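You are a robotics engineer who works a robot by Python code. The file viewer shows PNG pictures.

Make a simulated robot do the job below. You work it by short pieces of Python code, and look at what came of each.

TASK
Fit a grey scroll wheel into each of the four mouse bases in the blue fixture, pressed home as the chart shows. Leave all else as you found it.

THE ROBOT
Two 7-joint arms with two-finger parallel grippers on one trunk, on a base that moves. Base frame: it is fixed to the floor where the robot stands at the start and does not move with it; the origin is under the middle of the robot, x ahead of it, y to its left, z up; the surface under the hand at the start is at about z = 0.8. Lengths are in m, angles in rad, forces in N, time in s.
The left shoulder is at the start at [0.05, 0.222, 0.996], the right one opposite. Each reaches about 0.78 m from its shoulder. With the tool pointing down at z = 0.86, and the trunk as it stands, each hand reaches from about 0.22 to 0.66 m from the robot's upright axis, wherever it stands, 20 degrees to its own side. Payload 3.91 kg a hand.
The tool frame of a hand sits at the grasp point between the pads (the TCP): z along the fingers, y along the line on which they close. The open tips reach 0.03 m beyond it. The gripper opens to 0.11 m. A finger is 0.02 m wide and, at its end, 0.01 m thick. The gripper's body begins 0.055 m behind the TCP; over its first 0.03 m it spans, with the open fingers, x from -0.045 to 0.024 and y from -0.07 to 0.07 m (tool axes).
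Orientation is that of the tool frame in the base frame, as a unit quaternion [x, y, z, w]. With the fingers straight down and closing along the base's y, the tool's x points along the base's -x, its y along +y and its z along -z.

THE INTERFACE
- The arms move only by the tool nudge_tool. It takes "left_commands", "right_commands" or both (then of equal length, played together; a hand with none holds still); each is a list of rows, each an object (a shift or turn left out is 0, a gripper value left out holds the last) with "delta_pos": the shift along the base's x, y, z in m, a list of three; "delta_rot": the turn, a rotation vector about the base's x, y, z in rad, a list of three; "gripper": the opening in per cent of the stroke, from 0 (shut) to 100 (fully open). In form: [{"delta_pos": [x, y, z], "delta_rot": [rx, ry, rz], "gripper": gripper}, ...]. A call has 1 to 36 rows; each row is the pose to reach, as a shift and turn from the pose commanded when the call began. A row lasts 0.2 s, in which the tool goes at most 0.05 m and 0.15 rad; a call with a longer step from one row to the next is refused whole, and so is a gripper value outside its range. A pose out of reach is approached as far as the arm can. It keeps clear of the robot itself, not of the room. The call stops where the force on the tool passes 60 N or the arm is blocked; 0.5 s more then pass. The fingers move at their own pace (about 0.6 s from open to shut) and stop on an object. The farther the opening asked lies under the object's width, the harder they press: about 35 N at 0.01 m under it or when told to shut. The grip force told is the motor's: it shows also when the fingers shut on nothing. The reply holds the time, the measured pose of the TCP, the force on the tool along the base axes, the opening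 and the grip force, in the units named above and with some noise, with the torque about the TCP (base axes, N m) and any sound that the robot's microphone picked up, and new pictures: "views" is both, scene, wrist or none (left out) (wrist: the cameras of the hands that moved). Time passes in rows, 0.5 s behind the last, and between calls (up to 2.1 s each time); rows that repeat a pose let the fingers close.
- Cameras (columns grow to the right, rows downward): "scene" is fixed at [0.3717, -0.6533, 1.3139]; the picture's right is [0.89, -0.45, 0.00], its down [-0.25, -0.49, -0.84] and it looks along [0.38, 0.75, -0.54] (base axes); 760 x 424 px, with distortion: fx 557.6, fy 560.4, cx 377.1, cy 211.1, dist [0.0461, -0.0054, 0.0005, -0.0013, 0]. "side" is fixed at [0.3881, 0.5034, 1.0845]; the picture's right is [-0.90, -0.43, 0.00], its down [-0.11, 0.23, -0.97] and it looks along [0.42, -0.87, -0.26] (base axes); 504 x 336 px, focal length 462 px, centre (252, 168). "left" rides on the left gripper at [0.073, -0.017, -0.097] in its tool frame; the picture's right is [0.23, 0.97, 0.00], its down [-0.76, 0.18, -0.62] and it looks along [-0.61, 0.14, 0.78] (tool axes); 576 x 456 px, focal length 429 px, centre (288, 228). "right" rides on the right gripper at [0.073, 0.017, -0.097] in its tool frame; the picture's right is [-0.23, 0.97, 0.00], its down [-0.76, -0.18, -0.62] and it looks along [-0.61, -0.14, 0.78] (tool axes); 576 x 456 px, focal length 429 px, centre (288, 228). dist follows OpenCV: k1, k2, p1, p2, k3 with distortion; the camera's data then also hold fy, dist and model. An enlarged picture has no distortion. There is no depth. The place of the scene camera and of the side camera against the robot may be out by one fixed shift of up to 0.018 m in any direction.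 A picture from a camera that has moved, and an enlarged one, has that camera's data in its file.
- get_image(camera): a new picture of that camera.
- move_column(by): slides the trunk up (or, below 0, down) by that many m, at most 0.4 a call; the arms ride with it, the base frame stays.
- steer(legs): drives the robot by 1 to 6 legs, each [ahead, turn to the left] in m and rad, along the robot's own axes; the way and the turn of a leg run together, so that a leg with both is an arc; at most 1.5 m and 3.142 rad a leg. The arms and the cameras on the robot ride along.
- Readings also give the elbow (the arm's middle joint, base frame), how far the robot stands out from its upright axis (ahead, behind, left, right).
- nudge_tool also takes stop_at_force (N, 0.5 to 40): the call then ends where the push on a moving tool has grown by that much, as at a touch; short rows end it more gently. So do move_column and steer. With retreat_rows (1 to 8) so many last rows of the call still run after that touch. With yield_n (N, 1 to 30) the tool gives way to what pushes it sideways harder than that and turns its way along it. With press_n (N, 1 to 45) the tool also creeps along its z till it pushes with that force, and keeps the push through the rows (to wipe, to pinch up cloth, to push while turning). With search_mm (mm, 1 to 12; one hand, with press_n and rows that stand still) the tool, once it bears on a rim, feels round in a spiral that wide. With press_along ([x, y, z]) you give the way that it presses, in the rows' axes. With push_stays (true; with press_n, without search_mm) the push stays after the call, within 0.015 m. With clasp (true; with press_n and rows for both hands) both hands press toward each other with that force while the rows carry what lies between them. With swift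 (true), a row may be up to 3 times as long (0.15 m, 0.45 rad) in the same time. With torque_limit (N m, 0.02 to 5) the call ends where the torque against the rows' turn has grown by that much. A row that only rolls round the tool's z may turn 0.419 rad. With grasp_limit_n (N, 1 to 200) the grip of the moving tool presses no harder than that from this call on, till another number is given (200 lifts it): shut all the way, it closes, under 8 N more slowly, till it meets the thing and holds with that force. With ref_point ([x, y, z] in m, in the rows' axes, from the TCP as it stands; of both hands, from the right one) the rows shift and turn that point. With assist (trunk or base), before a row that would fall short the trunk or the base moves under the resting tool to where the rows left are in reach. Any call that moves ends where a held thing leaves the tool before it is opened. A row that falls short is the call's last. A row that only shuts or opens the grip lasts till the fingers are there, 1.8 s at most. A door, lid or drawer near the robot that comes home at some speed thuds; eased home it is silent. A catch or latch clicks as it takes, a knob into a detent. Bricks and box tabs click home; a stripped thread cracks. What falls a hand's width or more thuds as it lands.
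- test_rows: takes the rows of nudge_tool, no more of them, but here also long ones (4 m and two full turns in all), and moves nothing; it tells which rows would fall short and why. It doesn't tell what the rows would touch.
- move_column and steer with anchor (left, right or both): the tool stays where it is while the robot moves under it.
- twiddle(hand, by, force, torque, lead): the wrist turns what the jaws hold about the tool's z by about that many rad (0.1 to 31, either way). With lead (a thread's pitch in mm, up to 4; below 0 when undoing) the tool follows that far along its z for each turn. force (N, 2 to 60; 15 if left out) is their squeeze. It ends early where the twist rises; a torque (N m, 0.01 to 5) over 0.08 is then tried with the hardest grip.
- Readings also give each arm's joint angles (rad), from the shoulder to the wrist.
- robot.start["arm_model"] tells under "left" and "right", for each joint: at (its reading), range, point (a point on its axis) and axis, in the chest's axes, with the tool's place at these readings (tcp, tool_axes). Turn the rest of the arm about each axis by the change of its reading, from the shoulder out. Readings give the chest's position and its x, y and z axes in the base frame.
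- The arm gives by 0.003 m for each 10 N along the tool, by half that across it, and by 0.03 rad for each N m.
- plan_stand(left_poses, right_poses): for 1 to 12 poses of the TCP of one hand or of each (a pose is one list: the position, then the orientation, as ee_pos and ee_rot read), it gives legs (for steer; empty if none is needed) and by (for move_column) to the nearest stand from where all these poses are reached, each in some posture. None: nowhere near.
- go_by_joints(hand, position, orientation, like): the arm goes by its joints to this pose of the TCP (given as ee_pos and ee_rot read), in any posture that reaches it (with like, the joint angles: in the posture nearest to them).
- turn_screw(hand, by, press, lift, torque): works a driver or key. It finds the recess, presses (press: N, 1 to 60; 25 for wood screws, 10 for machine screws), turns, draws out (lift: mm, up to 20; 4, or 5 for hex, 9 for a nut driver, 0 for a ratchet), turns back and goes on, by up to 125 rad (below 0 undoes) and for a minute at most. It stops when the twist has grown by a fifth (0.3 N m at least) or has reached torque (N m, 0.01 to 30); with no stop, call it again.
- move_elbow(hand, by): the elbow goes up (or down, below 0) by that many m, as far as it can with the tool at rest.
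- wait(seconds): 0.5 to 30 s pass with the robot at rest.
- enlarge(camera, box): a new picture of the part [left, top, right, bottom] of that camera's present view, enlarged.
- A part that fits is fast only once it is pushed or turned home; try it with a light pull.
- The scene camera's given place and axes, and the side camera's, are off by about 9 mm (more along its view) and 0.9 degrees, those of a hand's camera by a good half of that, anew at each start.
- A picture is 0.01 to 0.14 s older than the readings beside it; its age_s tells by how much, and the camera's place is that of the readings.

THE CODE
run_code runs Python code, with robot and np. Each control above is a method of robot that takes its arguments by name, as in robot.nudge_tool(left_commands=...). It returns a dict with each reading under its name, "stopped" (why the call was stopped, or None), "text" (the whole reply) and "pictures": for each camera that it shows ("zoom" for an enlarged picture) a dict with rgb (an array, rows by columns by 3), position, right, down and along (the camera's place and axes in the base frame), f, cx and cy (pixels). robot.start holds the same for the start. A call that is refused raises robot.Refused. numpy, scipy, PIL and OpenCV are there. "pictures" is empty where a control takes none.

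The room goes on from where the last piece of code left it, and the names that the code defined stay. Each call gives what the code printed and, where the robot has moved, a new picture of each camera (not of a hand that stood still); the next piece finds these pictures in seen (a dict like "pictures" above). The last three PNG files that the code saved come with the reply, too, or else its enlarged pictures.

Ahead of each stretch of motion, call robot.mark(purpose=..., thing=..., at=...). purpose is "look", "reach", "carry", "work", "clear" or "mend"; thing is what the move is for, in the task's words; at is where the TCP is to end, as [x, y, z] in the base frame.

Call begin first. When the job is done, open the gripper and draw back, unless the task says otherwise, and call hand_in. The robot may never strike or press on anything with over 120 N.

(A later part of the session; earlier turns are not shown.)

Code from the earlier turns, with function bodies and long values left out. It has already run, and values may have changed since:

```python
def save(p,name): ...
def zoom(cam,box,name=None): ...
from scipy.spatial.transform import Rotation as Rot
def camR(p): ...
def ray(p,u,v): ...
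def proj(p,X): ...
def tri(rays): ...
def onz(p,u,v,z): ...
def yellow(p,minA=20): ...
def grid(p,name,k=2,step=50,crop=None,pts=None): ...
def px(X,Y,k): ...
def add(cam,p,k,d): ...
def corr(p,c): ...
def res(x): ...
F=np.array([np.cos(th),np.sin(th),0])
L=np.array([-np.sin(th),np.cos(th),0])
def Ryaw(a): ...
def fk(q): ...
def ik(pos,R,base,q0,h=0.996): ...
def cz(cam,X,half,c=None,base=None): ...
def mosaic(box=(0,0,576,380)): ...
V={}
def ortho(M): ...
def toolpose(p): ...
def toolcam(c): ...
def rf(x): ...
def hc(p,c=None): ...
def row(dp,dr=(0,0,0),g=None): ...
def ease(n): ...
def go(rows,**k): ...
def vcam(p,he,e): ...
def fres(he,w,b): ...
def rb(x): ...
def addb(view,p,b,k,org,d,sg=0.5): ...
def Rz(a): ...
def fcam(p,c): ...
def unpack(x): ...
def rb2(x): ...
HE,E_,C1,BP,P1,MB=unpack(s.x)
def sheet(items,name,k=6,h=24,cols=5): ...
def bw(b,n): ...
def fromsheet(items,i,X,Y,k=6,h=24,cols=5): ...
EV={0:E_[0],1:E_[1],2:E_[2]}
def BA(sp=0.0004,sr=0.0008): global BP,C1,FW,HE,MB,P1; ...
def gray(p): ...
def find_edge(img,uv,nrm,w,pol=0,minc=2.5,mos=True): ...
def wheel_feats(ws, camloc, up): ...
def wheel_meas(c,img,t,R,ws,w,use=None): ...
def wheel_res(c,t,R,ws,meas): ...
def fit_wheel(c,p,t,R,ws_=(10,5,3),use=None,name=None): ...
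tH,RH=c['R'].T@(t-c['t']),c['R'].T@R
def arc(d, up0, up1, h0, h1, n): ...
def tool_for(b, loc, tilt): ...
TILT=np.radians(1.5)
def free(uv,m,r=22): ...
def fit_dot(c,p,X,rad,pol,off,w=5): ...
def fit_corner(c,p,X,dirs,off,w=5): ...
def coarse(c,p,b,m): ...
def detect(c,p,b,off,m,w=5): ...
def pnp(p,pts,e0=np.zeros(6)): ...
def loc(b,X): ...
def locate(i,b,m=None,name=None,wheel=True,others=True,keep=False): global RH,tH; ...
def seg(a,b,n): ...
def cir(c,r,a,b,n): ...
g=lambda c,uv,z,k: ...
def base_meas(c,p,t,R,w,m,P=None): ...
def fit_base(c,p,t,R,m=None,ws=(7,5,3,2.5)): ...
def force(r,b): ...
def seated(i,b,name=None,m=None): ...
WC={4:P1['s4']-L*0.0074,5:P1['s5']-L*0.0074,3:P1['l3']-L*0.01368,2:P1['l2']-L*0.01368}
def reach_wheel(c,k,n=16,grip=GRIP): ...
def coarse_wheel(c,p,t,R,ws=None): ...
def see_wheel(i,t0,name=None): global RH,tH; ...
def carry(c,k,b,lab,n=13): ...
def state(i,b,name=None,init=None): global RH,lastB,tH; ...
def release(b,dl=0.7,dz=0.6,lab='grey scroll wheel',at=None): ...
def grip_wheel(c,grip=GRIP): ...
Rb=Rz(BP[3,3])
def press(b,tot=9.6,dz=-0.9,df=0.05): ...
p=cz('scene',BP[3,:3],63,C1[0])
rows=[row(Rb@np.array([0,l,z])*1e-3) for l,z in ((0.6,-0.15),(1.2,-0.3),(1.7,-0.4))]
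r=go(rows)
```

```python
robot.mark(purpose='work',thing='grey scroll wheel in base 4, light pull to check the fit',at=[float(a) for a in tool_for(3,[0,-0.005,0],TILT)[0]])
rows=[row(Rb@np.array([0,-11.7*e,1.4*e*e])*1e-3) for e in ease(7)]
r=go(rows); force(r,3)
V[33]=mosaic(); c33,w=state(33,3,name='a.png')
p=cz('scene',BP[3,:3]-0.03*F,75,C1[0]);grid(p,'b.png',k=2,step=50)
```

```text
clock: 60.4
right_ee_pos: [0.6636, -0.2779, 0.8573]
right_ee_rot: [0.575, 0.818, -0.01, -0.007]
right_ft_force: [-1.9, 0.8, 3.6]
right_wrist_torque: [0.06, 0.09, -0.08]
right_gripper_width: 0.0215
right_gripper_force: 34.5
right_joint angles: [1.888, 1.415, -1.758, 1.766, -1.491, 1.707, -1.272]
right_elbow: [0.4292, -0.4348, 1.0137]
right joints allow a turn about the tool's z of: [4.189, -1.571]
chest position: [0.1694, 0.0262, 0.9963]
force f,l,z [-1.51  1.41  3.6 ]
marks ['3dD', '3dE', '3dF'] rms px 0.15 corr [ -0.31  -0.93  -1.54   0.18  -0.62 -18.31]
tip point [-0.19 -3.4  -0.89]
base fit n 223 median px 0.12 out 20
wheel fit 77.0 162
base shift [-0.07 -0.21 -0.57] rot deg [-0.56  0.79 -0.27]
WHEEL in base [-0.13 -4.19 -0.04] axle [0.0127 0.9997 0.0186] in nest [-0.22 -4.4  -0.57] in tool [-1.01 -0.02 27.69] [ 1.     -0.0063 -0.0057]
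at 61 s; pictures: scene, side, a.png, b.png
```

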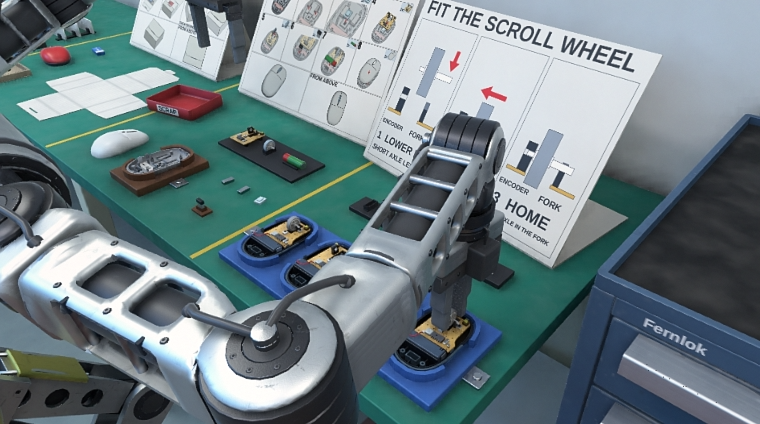

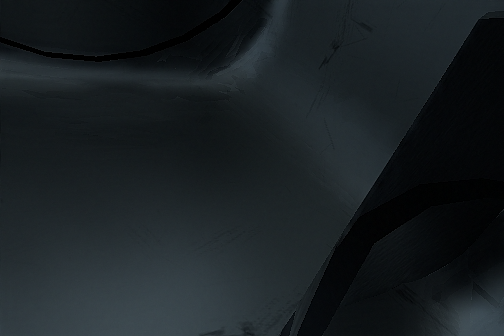

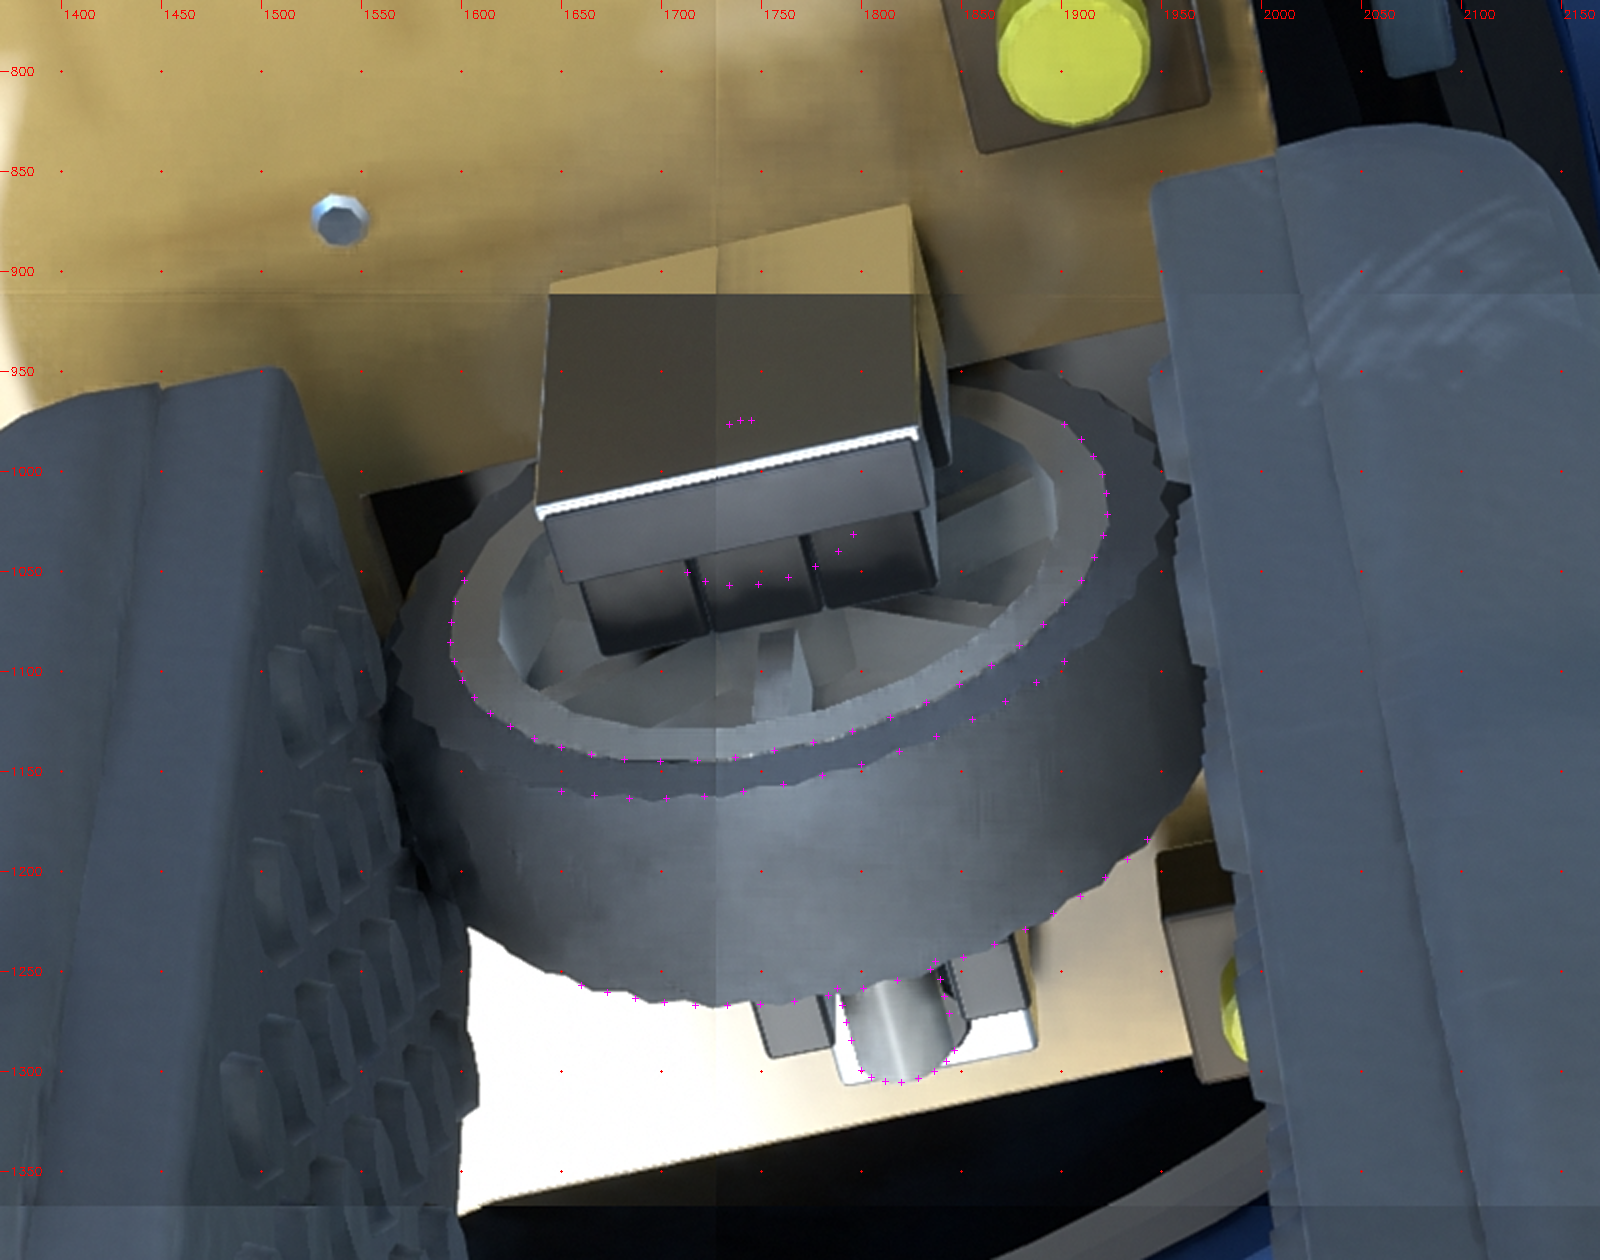

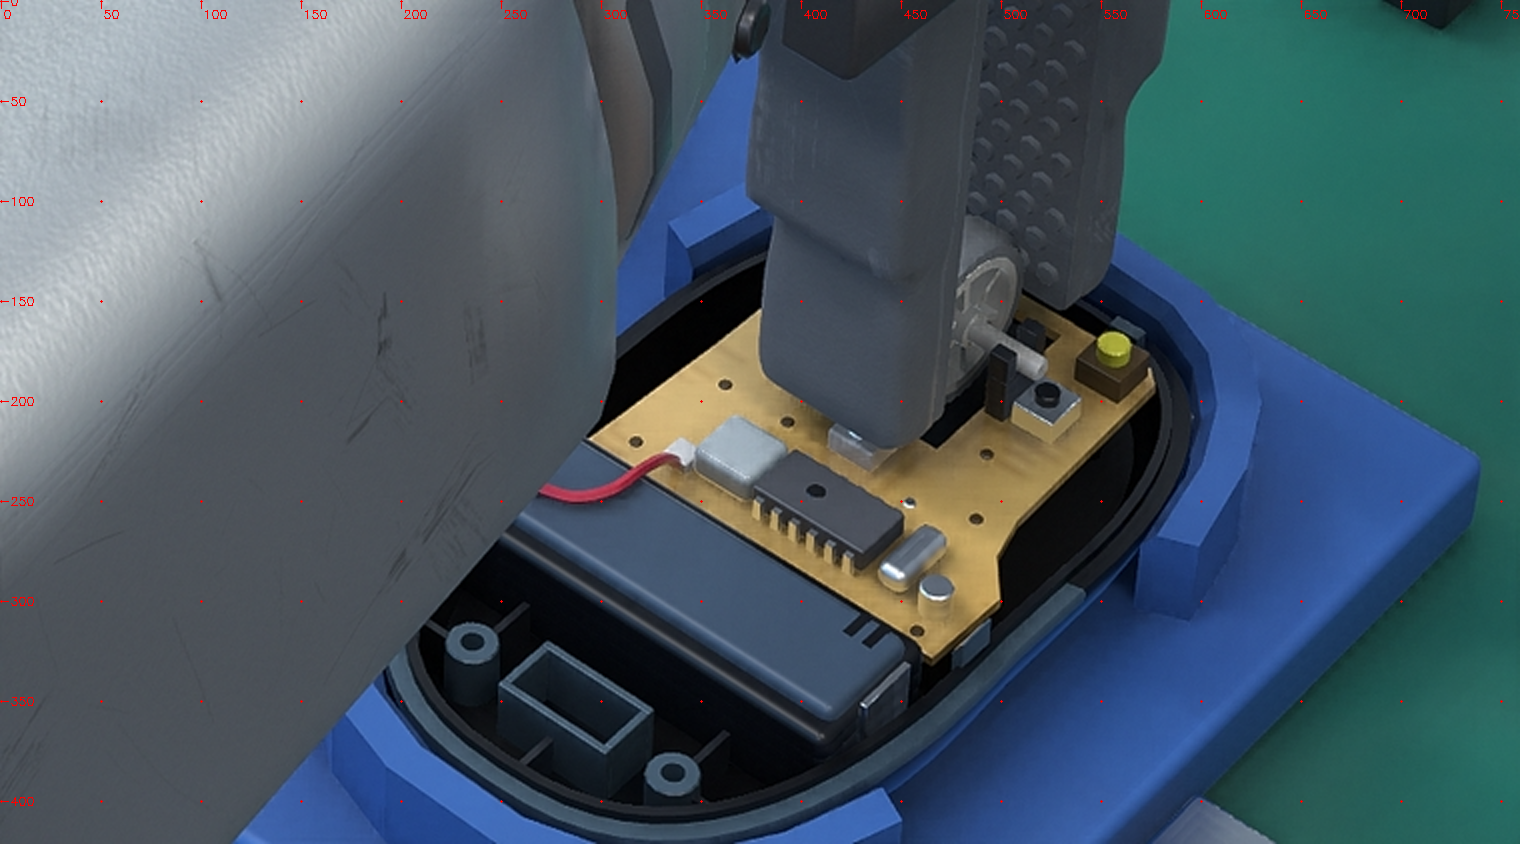

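```python
r=release(3,dl=0.6,dz=0.8,lab='grey scroll wheel in base 4')
V[34]=mosaic(); c34=seated(34,3,'a.png')
p=cz('scene',BP[3,:3],63,C1[0]);grid(p,'b.png',k=2,step=50)
```

```text
clock: 62.4
right_ee_pos: [0.6645, -0.2783, 0.8758]
right_ee_rot: [0.574, 0.818, -0.01, -0.007]
right_ft_force: [0.1, 0.4, -0.4]
right_wrist_torque: [0.05, -0.03, -0.02]
right_gripper_width: 0.0336
right_gripper_force: 0.0
right_joint angles: [1.911, 1.403, -1.728, 1.749, -1.475, 1.759, -1.274]
right_elbow: [0.4298, -0.4299, 1.0152]
right joints allow a turn about the tool's z of: [4.189, -1.571]
chest position: [0.1698, 0.0259, 0.9964]
marks ['3dC', '3dD', '3dE', '3dF', '3sFL'] rms px 0.27 corr [ 0.14  0.67 -0.99  0.17 -0.78 -5.78]
tip point [ 0.87 -3.56 17.65]
base fit n 259 median px 0.14 out 14
wheel fit 90.9 167
base shift [ 0.   -0.03 -0.15] rot deg [-0.06  0.2  -0.01]
WHEEL in base [-0.1  -4.15  0.1 ] axle [0.0101 0.9999 0.0107]
at 62 s; pictures: scene, right, side, a.png, b.png
```

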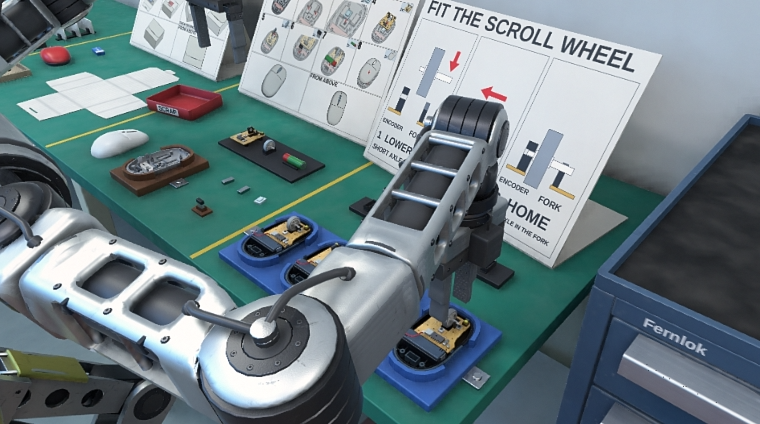

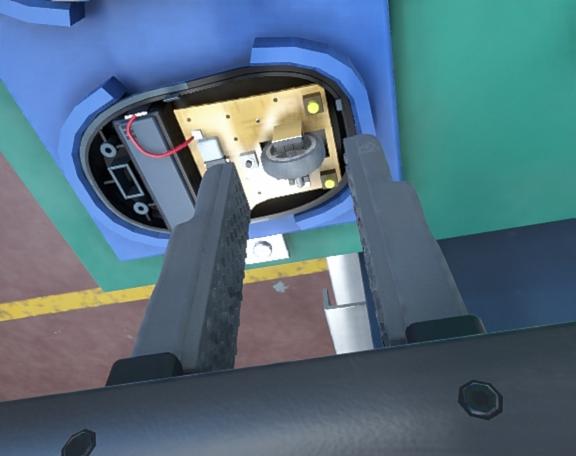

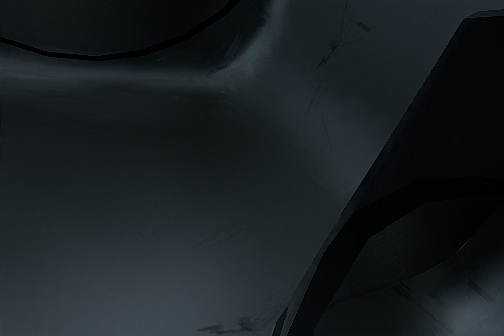

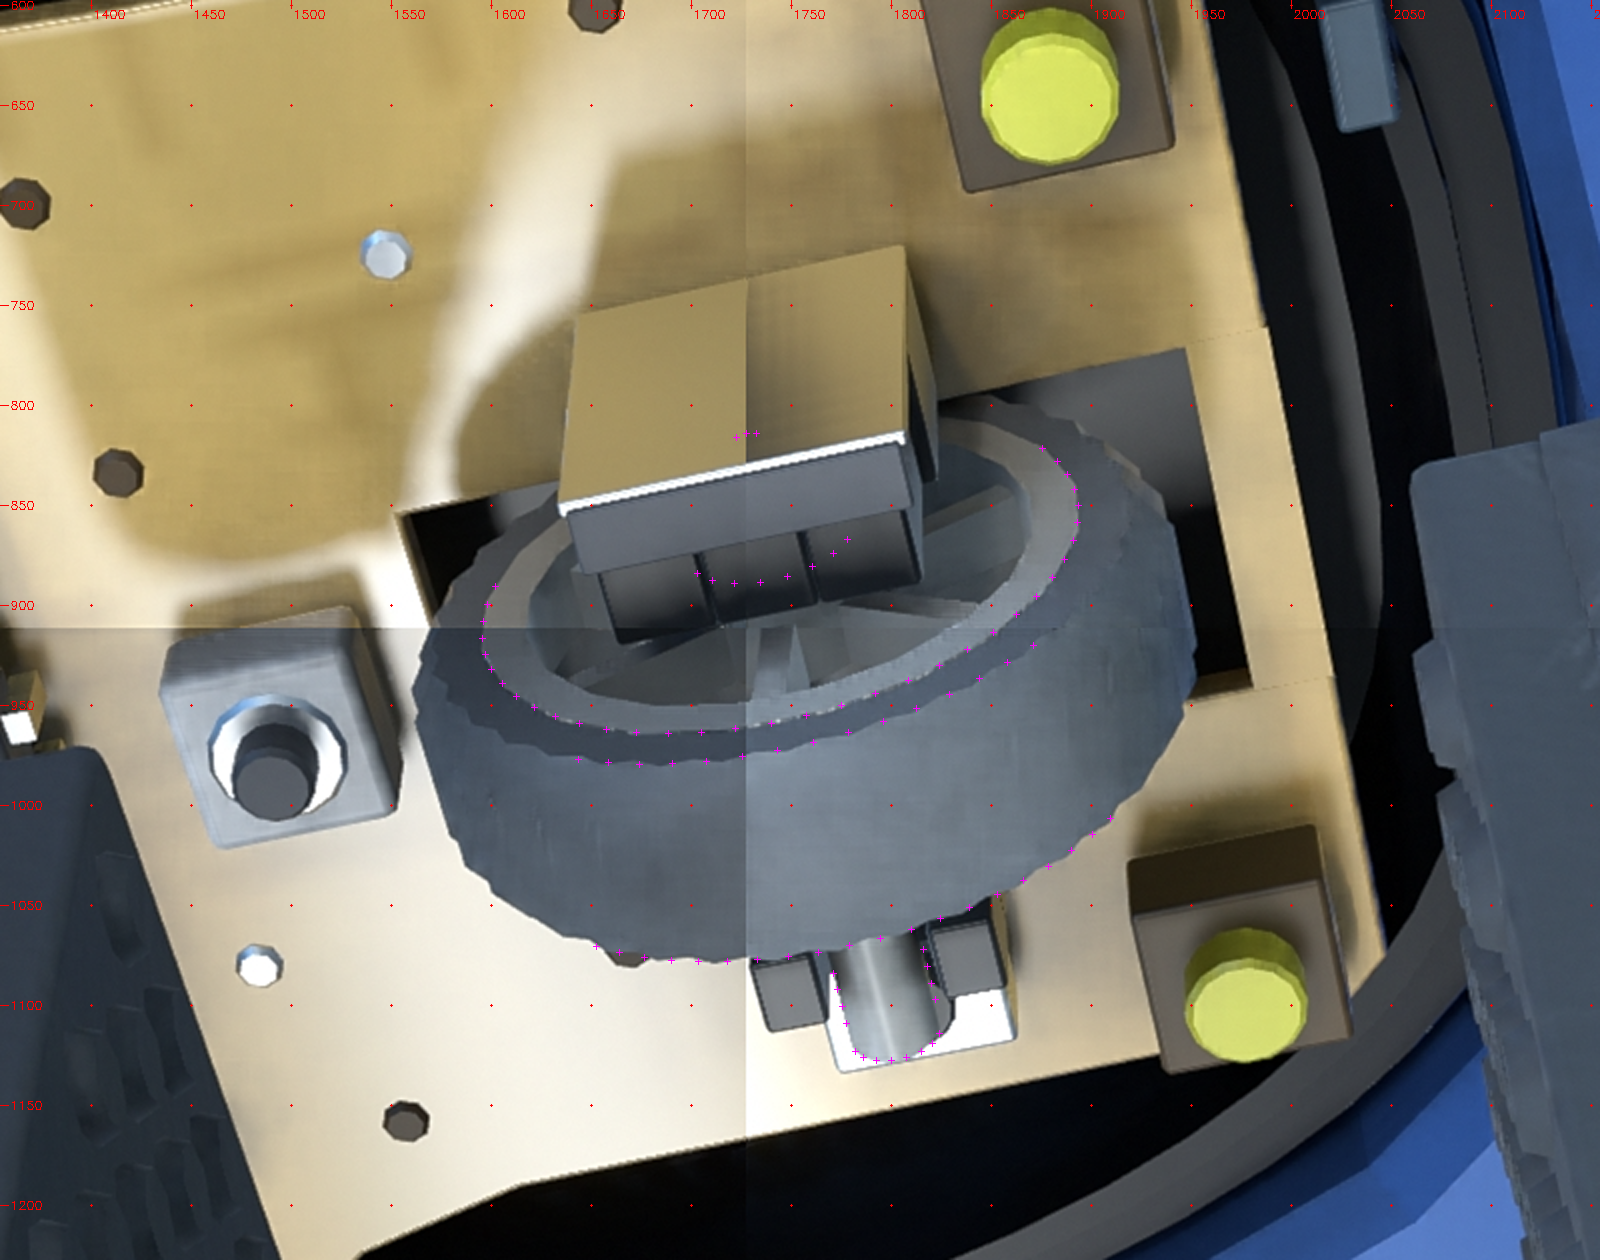

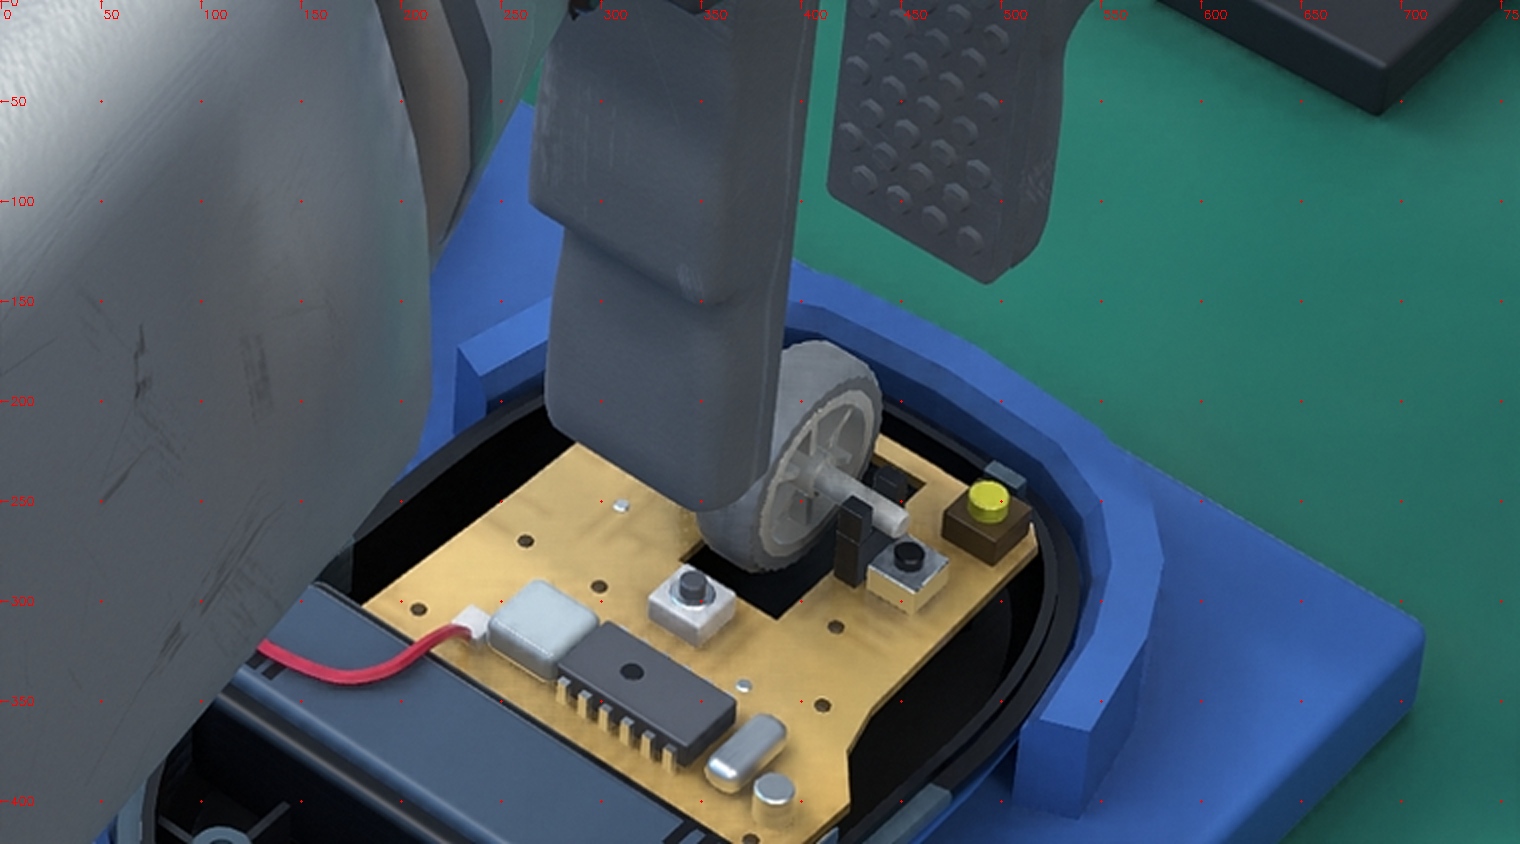

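```python
wheel_feats_short=wheel_feats
WL=dict(tip=13.68,rt=1.17)
def wheel_feats_long(ws,camloc,up):
    # the same wheel seen from its long axle: here y points along the long axle
    out=[]; a0=np.arctan2(camloc[0],camloc[2])
    def circ(l,r,a,b,n,pol,sg):
        ph=a0+np.radians(np.linspace(a,b,n)); P=np.stack([r*np.sin(ph),l+0*ph,r*np.cos(ph)],1); T=np.stack([np.cos(ph),0*ph,-np.sin(ph)],1); N=np.stack([np.sin(ph),0*ph,np.cos(ph)],1); out.append((P,T,N,pol,sg))
    circ(ws['lr'],ws['r1'],-112,112,70,-1,0.6); circ(ws['lf'],ws['r2'],-48,48,40,0,1.2); circ(ws['lr'],ws['r2'],-40,40,30,0,1.2)
    circ(4.0,ws['rh'],-70,70,16,0,1.5); circ(WL['tip'],WL['rt'],-70,70,10,0,0.6); circ(WL['tip'],WL['rt'],150,210,6,0,0.6)
    for sgn in(-1,1):
        ph=a0+sgn*np.radians(89.3); l=np.linspace(8.5,13,10); N=np.tile([np.sin(ph),0,np.cos(ph)],(10,1)); out.append((N*ws['rl']+np.outer(l,[0,1,0]),np.tile([0,1.,0],(10,1)),N,0,0.4))
    return out
wheel_feats=wheel_feats_long
GRIPA=np.array([0.0008,0,0.0277])
c=vcam(V[34],HE,np.r_[EV[34][:3]*.5,0,0,0])
r=reach_wheel(c,2,n=17,grip=GRIPA)
V[35]=mosaic(); c35=see_wheel(35,WC[2],'a.png')
p=cz('scene',BP[3,:3],63,C1[0]);grid(p,'b.png',k=2,step=50)
```

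```text
clock: 66.1
right_ee_pos: [0.7179, -0.0522, 0.8509]
right_ee_rot: [0.571, 0.821, 0.002, 0.003]
right_ft_force: [-0.2, 0.6, -0.5]
right_wrist_torque: [0.01, 0.04, 0.01]
right_gripper_width: 0.0336
right_gripper_force: 0.0
right_joint angles: [1.803, 0.757, -1.766, 1.52, -1.407, 1.543, -0.888]
right_elbow: [0.5524, -0.2901, 1.0455]
right joints allow a turn about the tool's z of: [3.84, -2.094]
chest position: [0.1698, 0.0259, 0.9968]
wheel fit 80.7 183
wheel world [ 0.7177 -0.0531  0.8212] [-0.3452  0.9385  0.0036] in tool [ 0.26  0.16 30.63] [ 1.      0.0016 -0.0053]
at 66 s; pictures: scene, right, side, a.png, b.png
```

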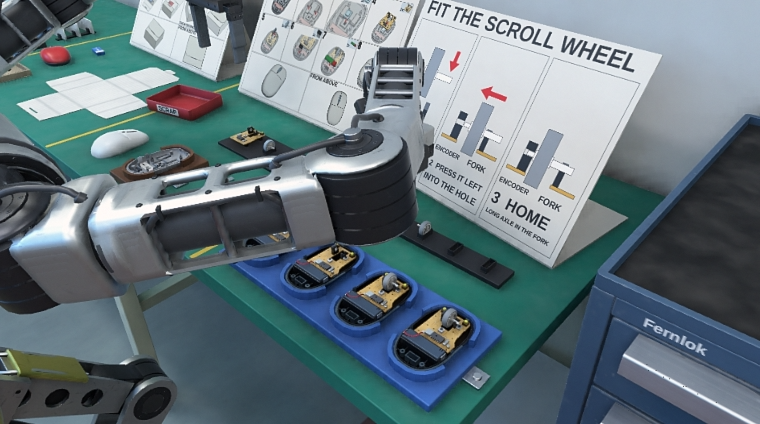

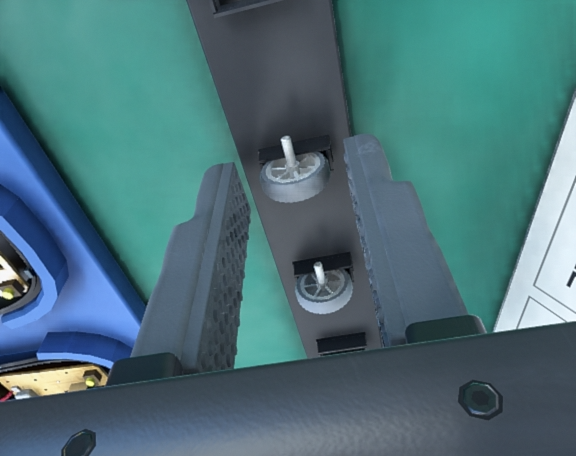

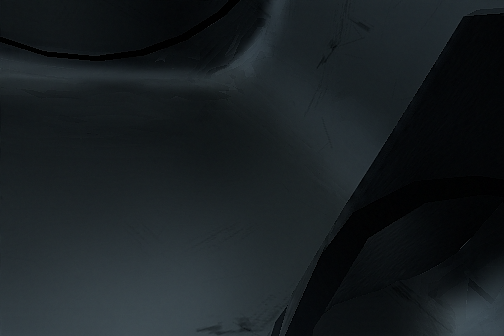

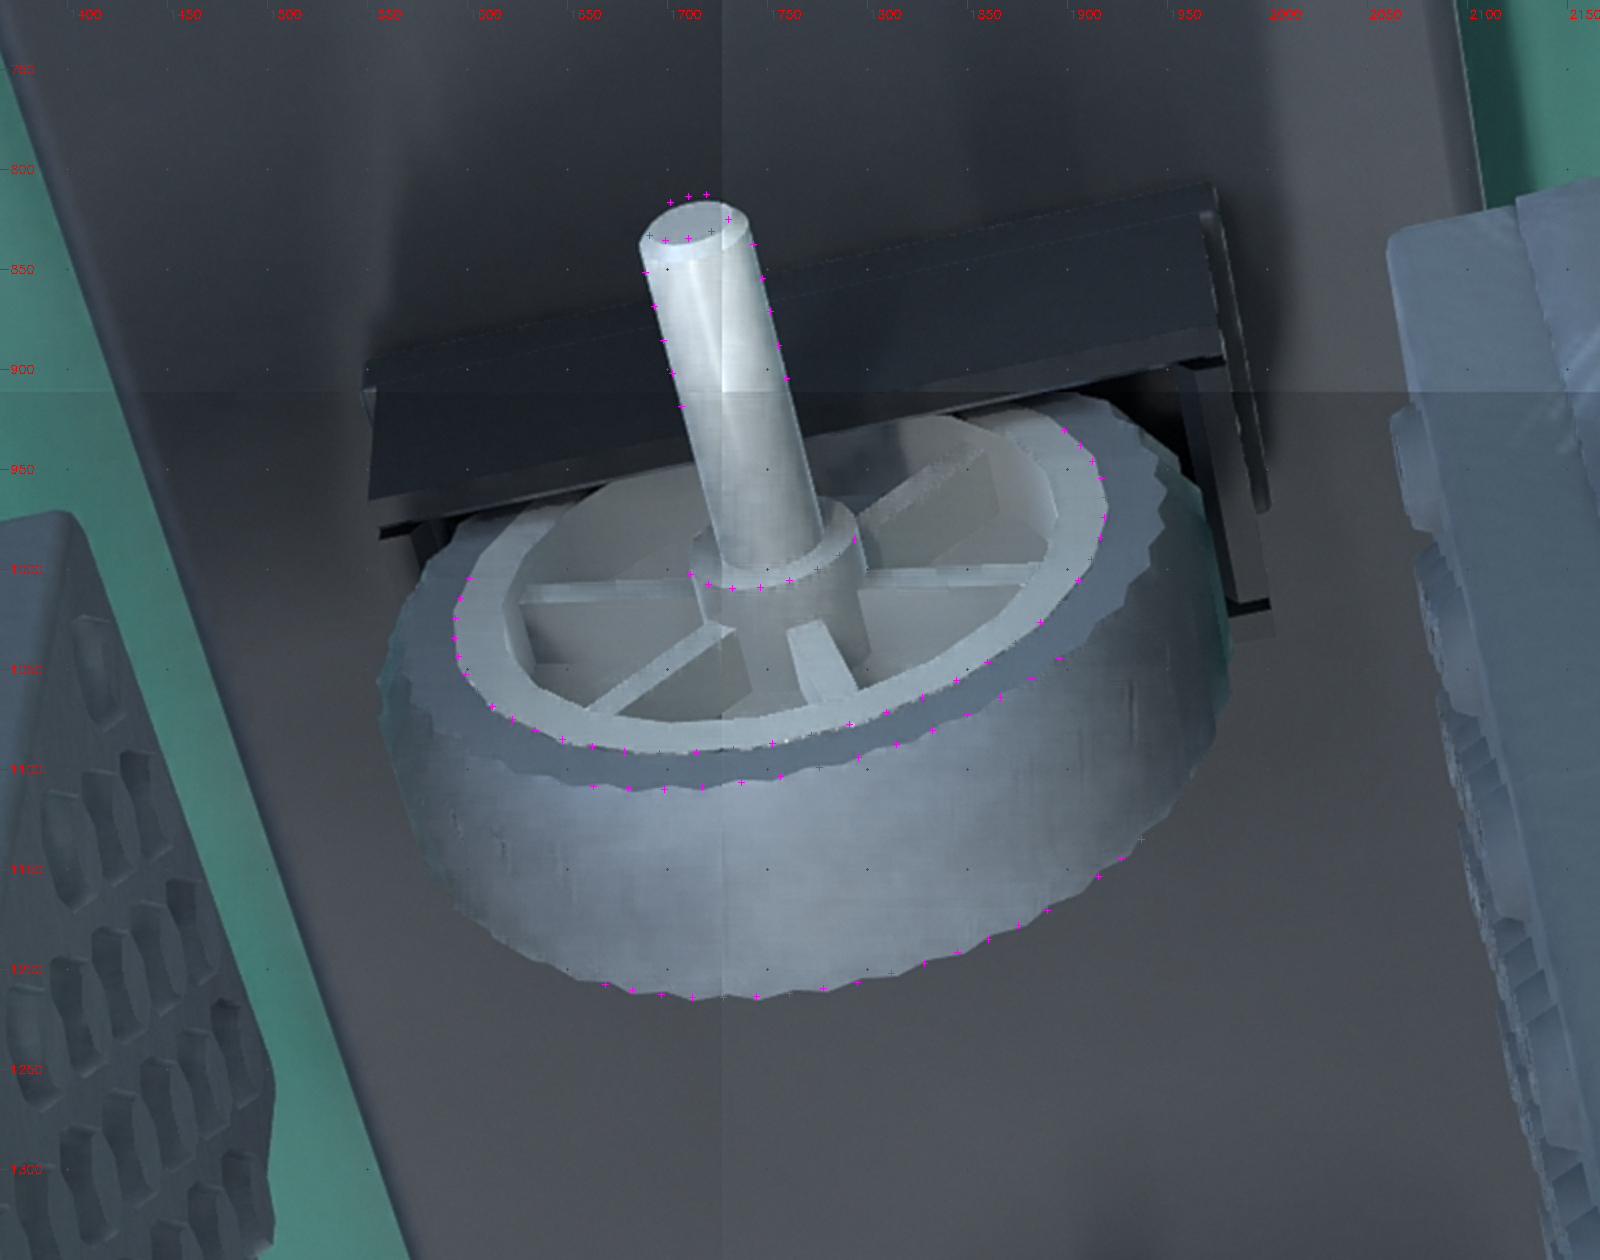

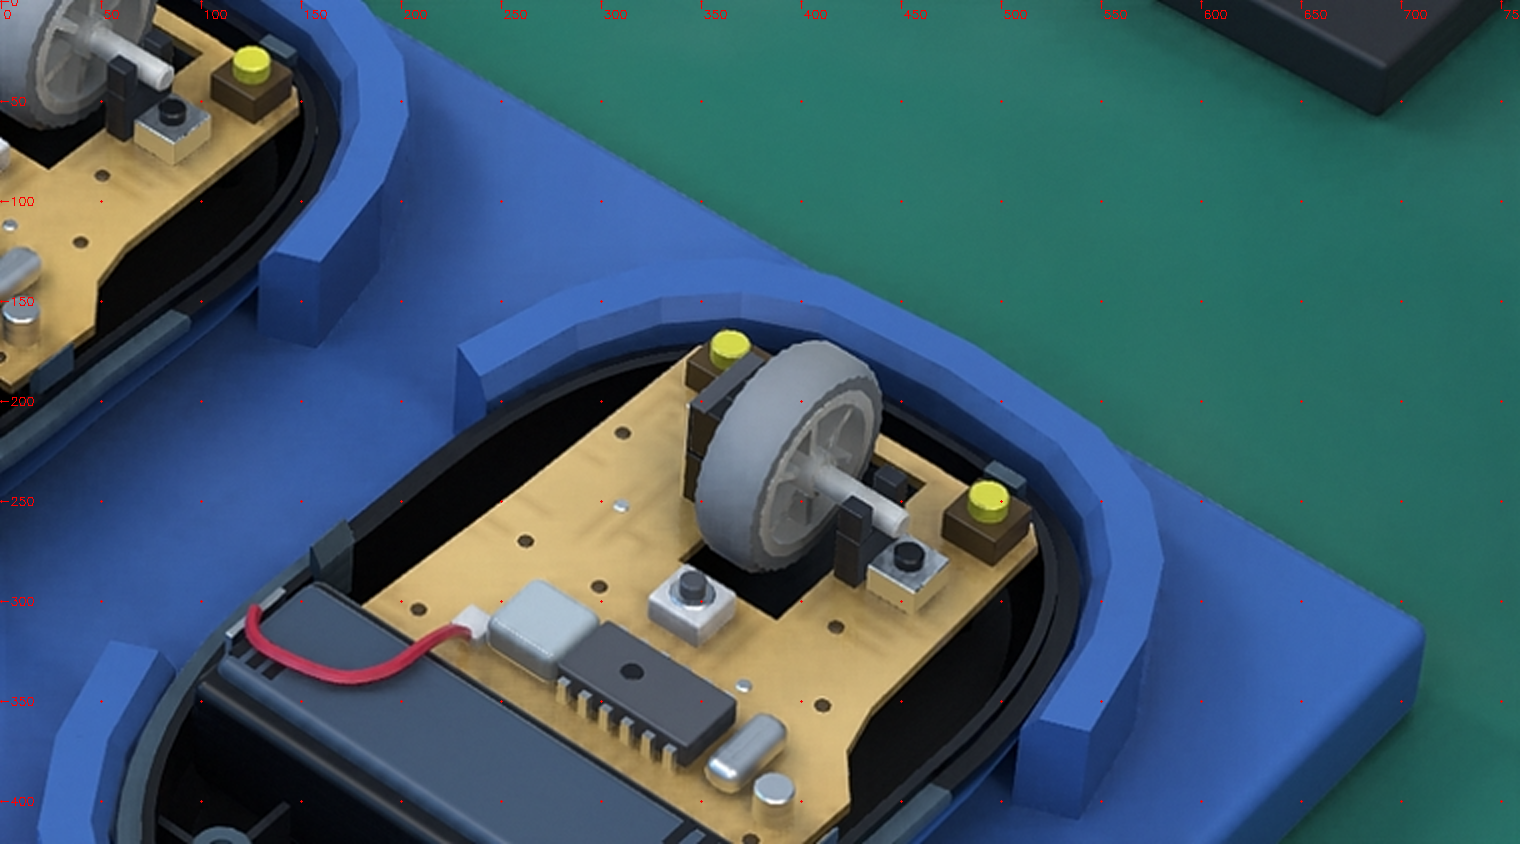

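```python
WL['tip']=13.5; c35=see_wheel(35,WC[2])
r=grip_wheel(c35,GRIPA)
V[36]=mosaic(); c36=see_wheel(36,WC[2],'a.png')
def tool_forA(b,loc_,tilt):
    Rb=Rz(BP[b,3]); R=Rb@Rot.from_rotvec([0,tilt,0]).as_matrix()@np.array([[0,-1,0],[-1,0,0],[0,0,-1.]])
    return BP[b,:3]+Rb@np.array(loc_)-R@tH,R
t0=0.75*(WC[2]+L*0.00018-c36['R']@tH)+0.25*c36['t']; t,R=tool_forA(1,[0,-0.0083,0.0155],TILT)
n=30; v=np.r_[0,0,0,.3,.7,np.ones(21),.7,.3,0,0]; uy=np.cumsum(v)/v.sum()
Rrest=Rot.from_matrix(R@(Rz(-np.pi)@c36['R']).T).as_rotvec(); print(Rrest)
d=t-t0; sxy=np.r_[0,0,0,ease(25),1,1]
zz=np.r_[0.003,0.009,0.017,0.024,0.030,0.034,0.037,0.039,np.full(14,0.040),0.040+(d[2]-0.040)*ease(8)]
rowsA=[row([d[0]*a,d[1]*a,z],(Rot.from_rotvec(Rrest*u)*Rot.from_rotvec([0,0,-np.pi*u])).as_rotvec()) for a,z,u in zip(sxy,zz,uy)]
for q in rowsA:
    w_=np.array(q['delta_rot'])
    if w_[2]>1: q['delta_rot']=[float(a) for a in w_*(1-2*np.pi/np.linalg.norm(w_))]
print(np.array([q['delta_pos']+q['delta_rot'] for q in rowsA]))
print(robot.test_rows(right_commands=rowsA)['text'])
```

```text
wheel fit 53.7 184
wheel world [ 0.7177 -0.053   0.8215] [-0.3451  0.9385  0.0006] in tool [ 0.39  0.18 30.39] [ 1.      0.0017 -0.0023]
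clock: 67.3
right_ee_pos: [0.7175, -0.0519, 0.8485]
right_ee_rot: [0.572, 0.82, 0.002, 0.004]
right_ft_force: [-0.1, -0.8, 0.6]
right_wrist_torque: [-0.02, -0.05, -0.06]
right_gripper_width: 0.0218
right_gripper_force: 34.3
right_joint angles: [1.798, 0.759, -1.768, 1.518, -1.412, 1.536, -0.89]
right_elbow: [0.5504, -0.29, 1.0444]
right joints allow a turn about the tool's z of: [3.84, -2.094]
chest position: [0.1698, 0.0259, 0.9968]
wheel fit 58.0 177
wheel world [ 0.7181 -0.0519  0.8222] [-0.3441  0.9389 -0.001 ] in tool [ 1.03 -0.01 27.44] [ 1.      0.0017 -0.0031]
[-0.0106  0.0171 -0.0005]
[[-0.     -0.      0.003   0.      0.     -0.    ]
 [-0.     -0.      0.009   0.      0.     -0.    ]
 [-0.     -0.      0.017   0.      0.     -0.    ]
 [-0.0005 -0.0002  0.024  -0.0001  0.0002 -0.041 ]
 [-0.0018 -0.0008  0.03   -0.0005  0.0007 -0.1366]
 [-0.0041 -0.0019  0.034  -0.0011  0.0014 -0.2732]
 [-0.0073 -0.0033  0.037  -0.0018  0.0019 -0.4098]
 [-0.0112 -0.0051  0.039  -0.0026  0.0024 -0.5464]
 [-0.0159 -0.0072  0.04   -0.0035  0.0028 -0.6831]
 [-0.0213 -0.0096  0.04   -0.0044  0.0031 -0.8197]
 [-0.0272 -0.0123  0.04   -0.0055  0.0033 -0.9563]
 [-0.0337 -0.0153  0.04   -0.0066  0.0033 -1.0929]
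 [-0.0405 -0.0184  0.04   -0.0077  0.0033 -1.2295]
 [-0.0477 -0.0216  0.04   -0.009   0.0031 -1.3661]
 [-0.055  -0.0249  0.04   -0.0102  0.0028 -1.5027]
 [-0.0624 -0.0283  0.04   -0.0116  0.0023 -1.6393]
 [-0.0697 -0.0316  0.04   -0.0129  0.0016 -1.7759]
 [-0.0768 -0.0348  0.04   -0.0143  0.0008 -1.9125]
 [-0.0837 -0.0379  0.04   -0.0157 -0.0002 -2.0491]
 [-0.0901 -0.0408  0.04   -0.0172 -0.0014 -2.1857]
 [-0.0961 -0.0435  0.04   -0.0186 -0.0028 -2.3223]
 [-0.1014 -0.046   0.04   -0.0201 -0.0044 -2.4589]
 [-0.1061 -0.0481  0.0394 -0.0215 -0.0063 -2.5955]
 [-0.1101 -0.0499  0.0376 -0.0229 -0.0084 -2.7321]
 [-0.1132 -0.0513  0.035  -0.0243 -0.0109 -2.8687]
 [-0.1155 -0.0523  0.0319 -0.0256 -0.0136 -3.0053]
 [-0.1169 -0.053   0.0288 -0.0265 -0.0157 -3.1009]
 [-0.1173 -0.0532  0.0261 -0.0269 -0.0167 -3.1419]
 [-0.1173 -0.0532  0.0244 -0.0269 -0.0167 -3.1419]
 [-0.1173 -0.0532  0.0238 -0.0269 -0.0167 -3.1419]]
every row is in reach
at 67 s; pictures: scene, right, side, a.png
```

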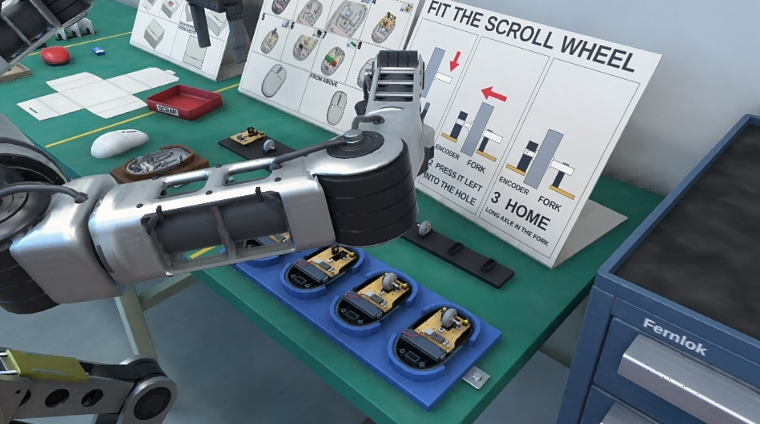

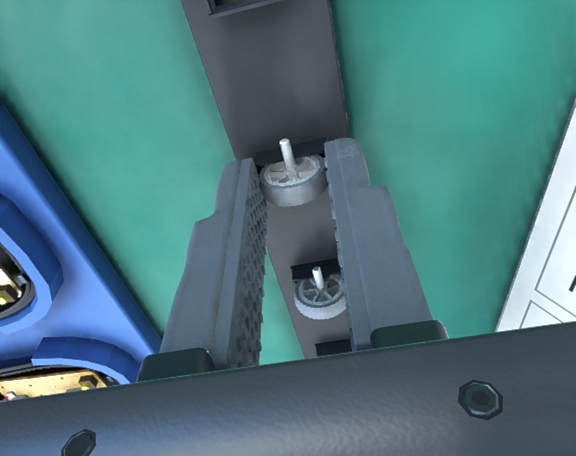

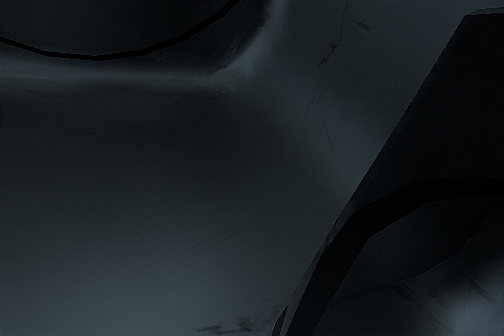

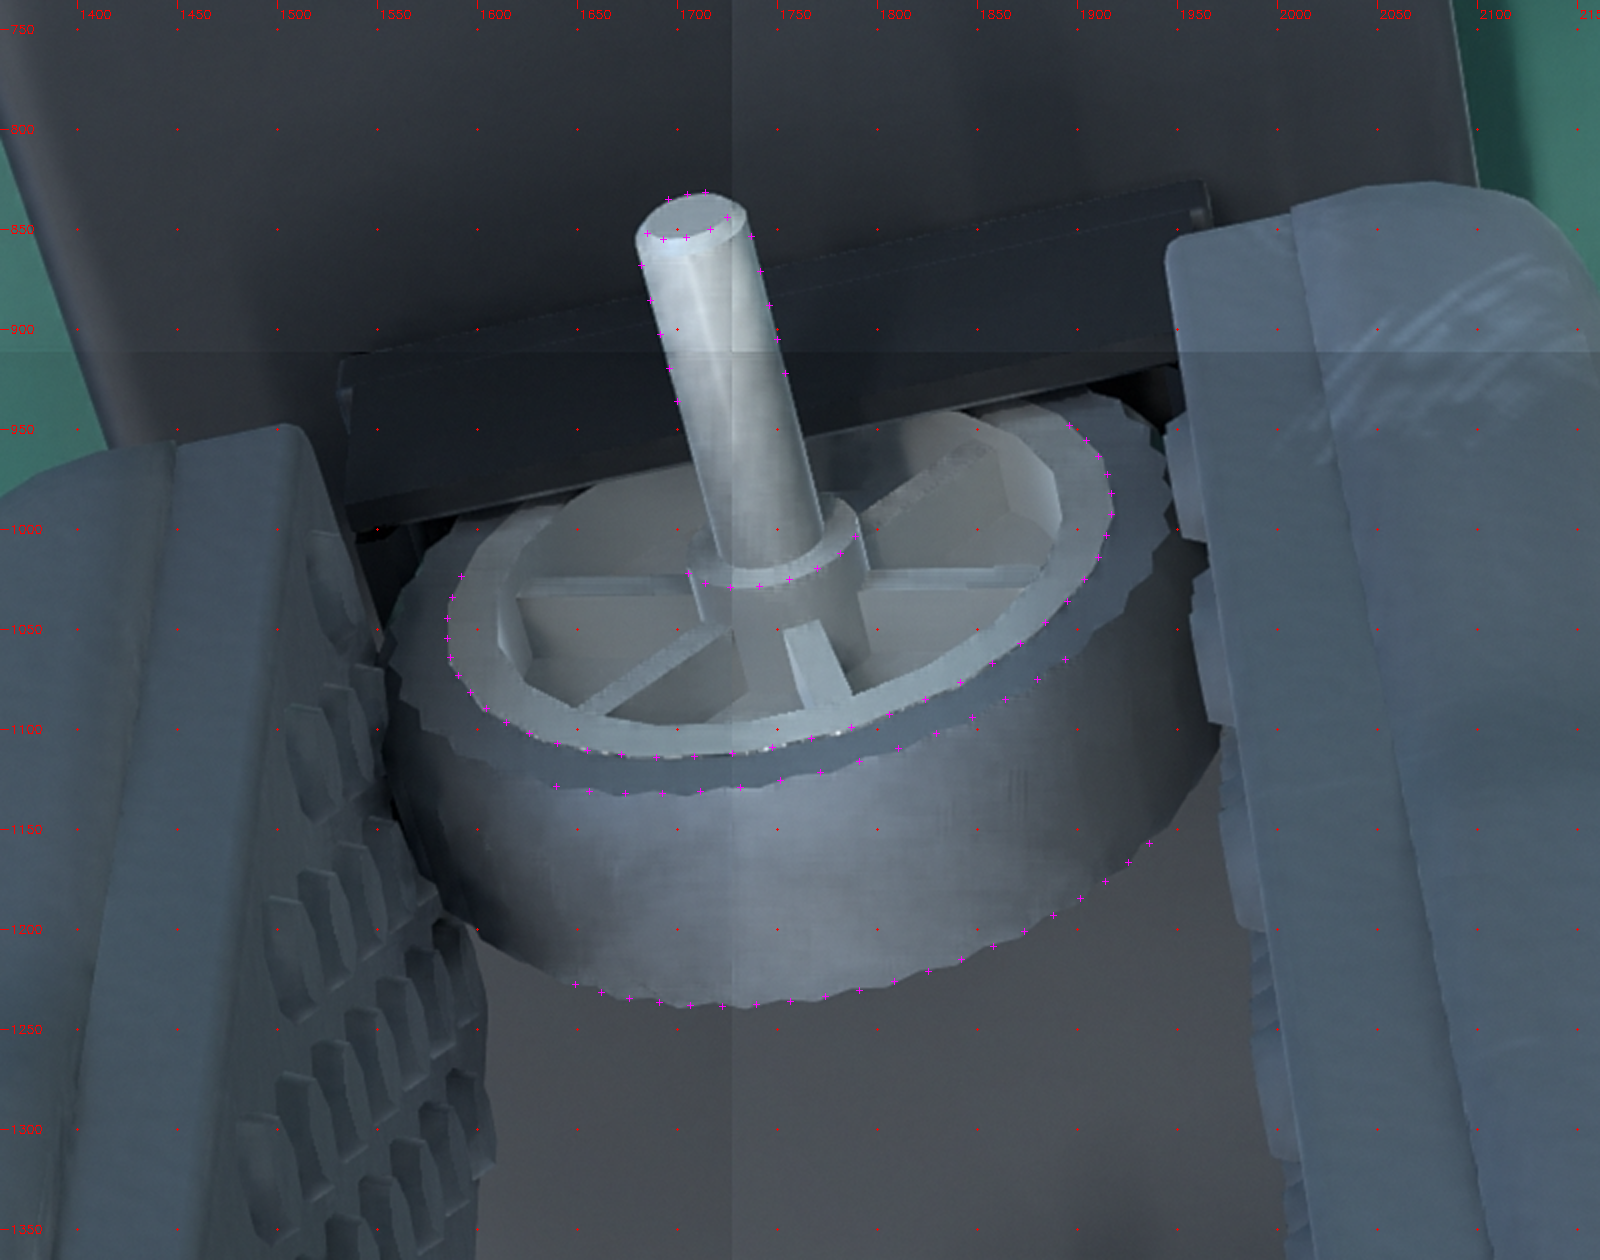

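```python
TA=np.radians(2.2); t,R=tool_forA(1,[0,-0.0083,0.0155],TA)
Rrest=Rot.from_matrix(R@(Rz(-np.pi)@c36['R']).T).as_rotvec(); d=t-t0
zz=np.r_[0.003,0.009,0.017,0.024,0.030,0.034,0.037,0.039,np.full(14,0.040),0.040+(d[2]-0.040)*ease(8)]
rowsA=[row([d[0]*a,d[1]*a,z],(Rot.from_rotvec(Rrest*u)*Rot.from_rotvec([0,0,-np.pi*u])).as_rotvec()) for a,z,u in zip(sxy,zz,uy)]
for q in rowsA:
    w_=np.array(q['delta_rot'])
    if w_[2]>1: q['delta_rot']=[float(a) for a in w_*(1-2*np.pi/np.linalg.norm(w_))]
robot.mark(purpose='carry',thing='grey scroll wheel, turned half round, to mouse base 2',at=[float(a) for a in tool_forA(1,[0,-0.0083,0],TA)[0]])
r=go(rowsA)
V[37]=mosaic(); c37=vcam(V[37],HE,np.zeros(6)); print(c37['t'],c37['R'])
grid(V[37],'a.png',k=1,step=100,crop=(1200,300,2700,1500),pts=[proj(c37,bw(1,n)) for n in MB])
```

```text
clock: 73.5
right_ee_pos: [0.6006, -0.1079, 0.8724]
right_ee_rot: [0.82, -0.572, -0.01, 0.015]
right_ft_force: [-0.5, 0.1, -0.6]
right_wrist_torque: [-0.01, 0.03, 0.01]
right_gripper_width: 0.0218
right_gripper_force: 35.1
right_joint angles: [2.082, 1.059, -1.943, 2.056, -1.292, 1.553, 2.454]
right_elbow: [0.4936, -0.3713, 1.0707]
right joints allow a turn about the tool's z of: [0.524, -5.411]
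chest position: [0.1698, 0.0259, 0.9965]
[ 0.5996 -0.1073  0.8738] [[ 0.3471 -0.9373 -0.0321]
 [-0.9378 -0.3469 -0.0132]
 [ 0.0013  0.0347 -0.9994]]
at 74 s; pictures: scene, right, side, a.png
```

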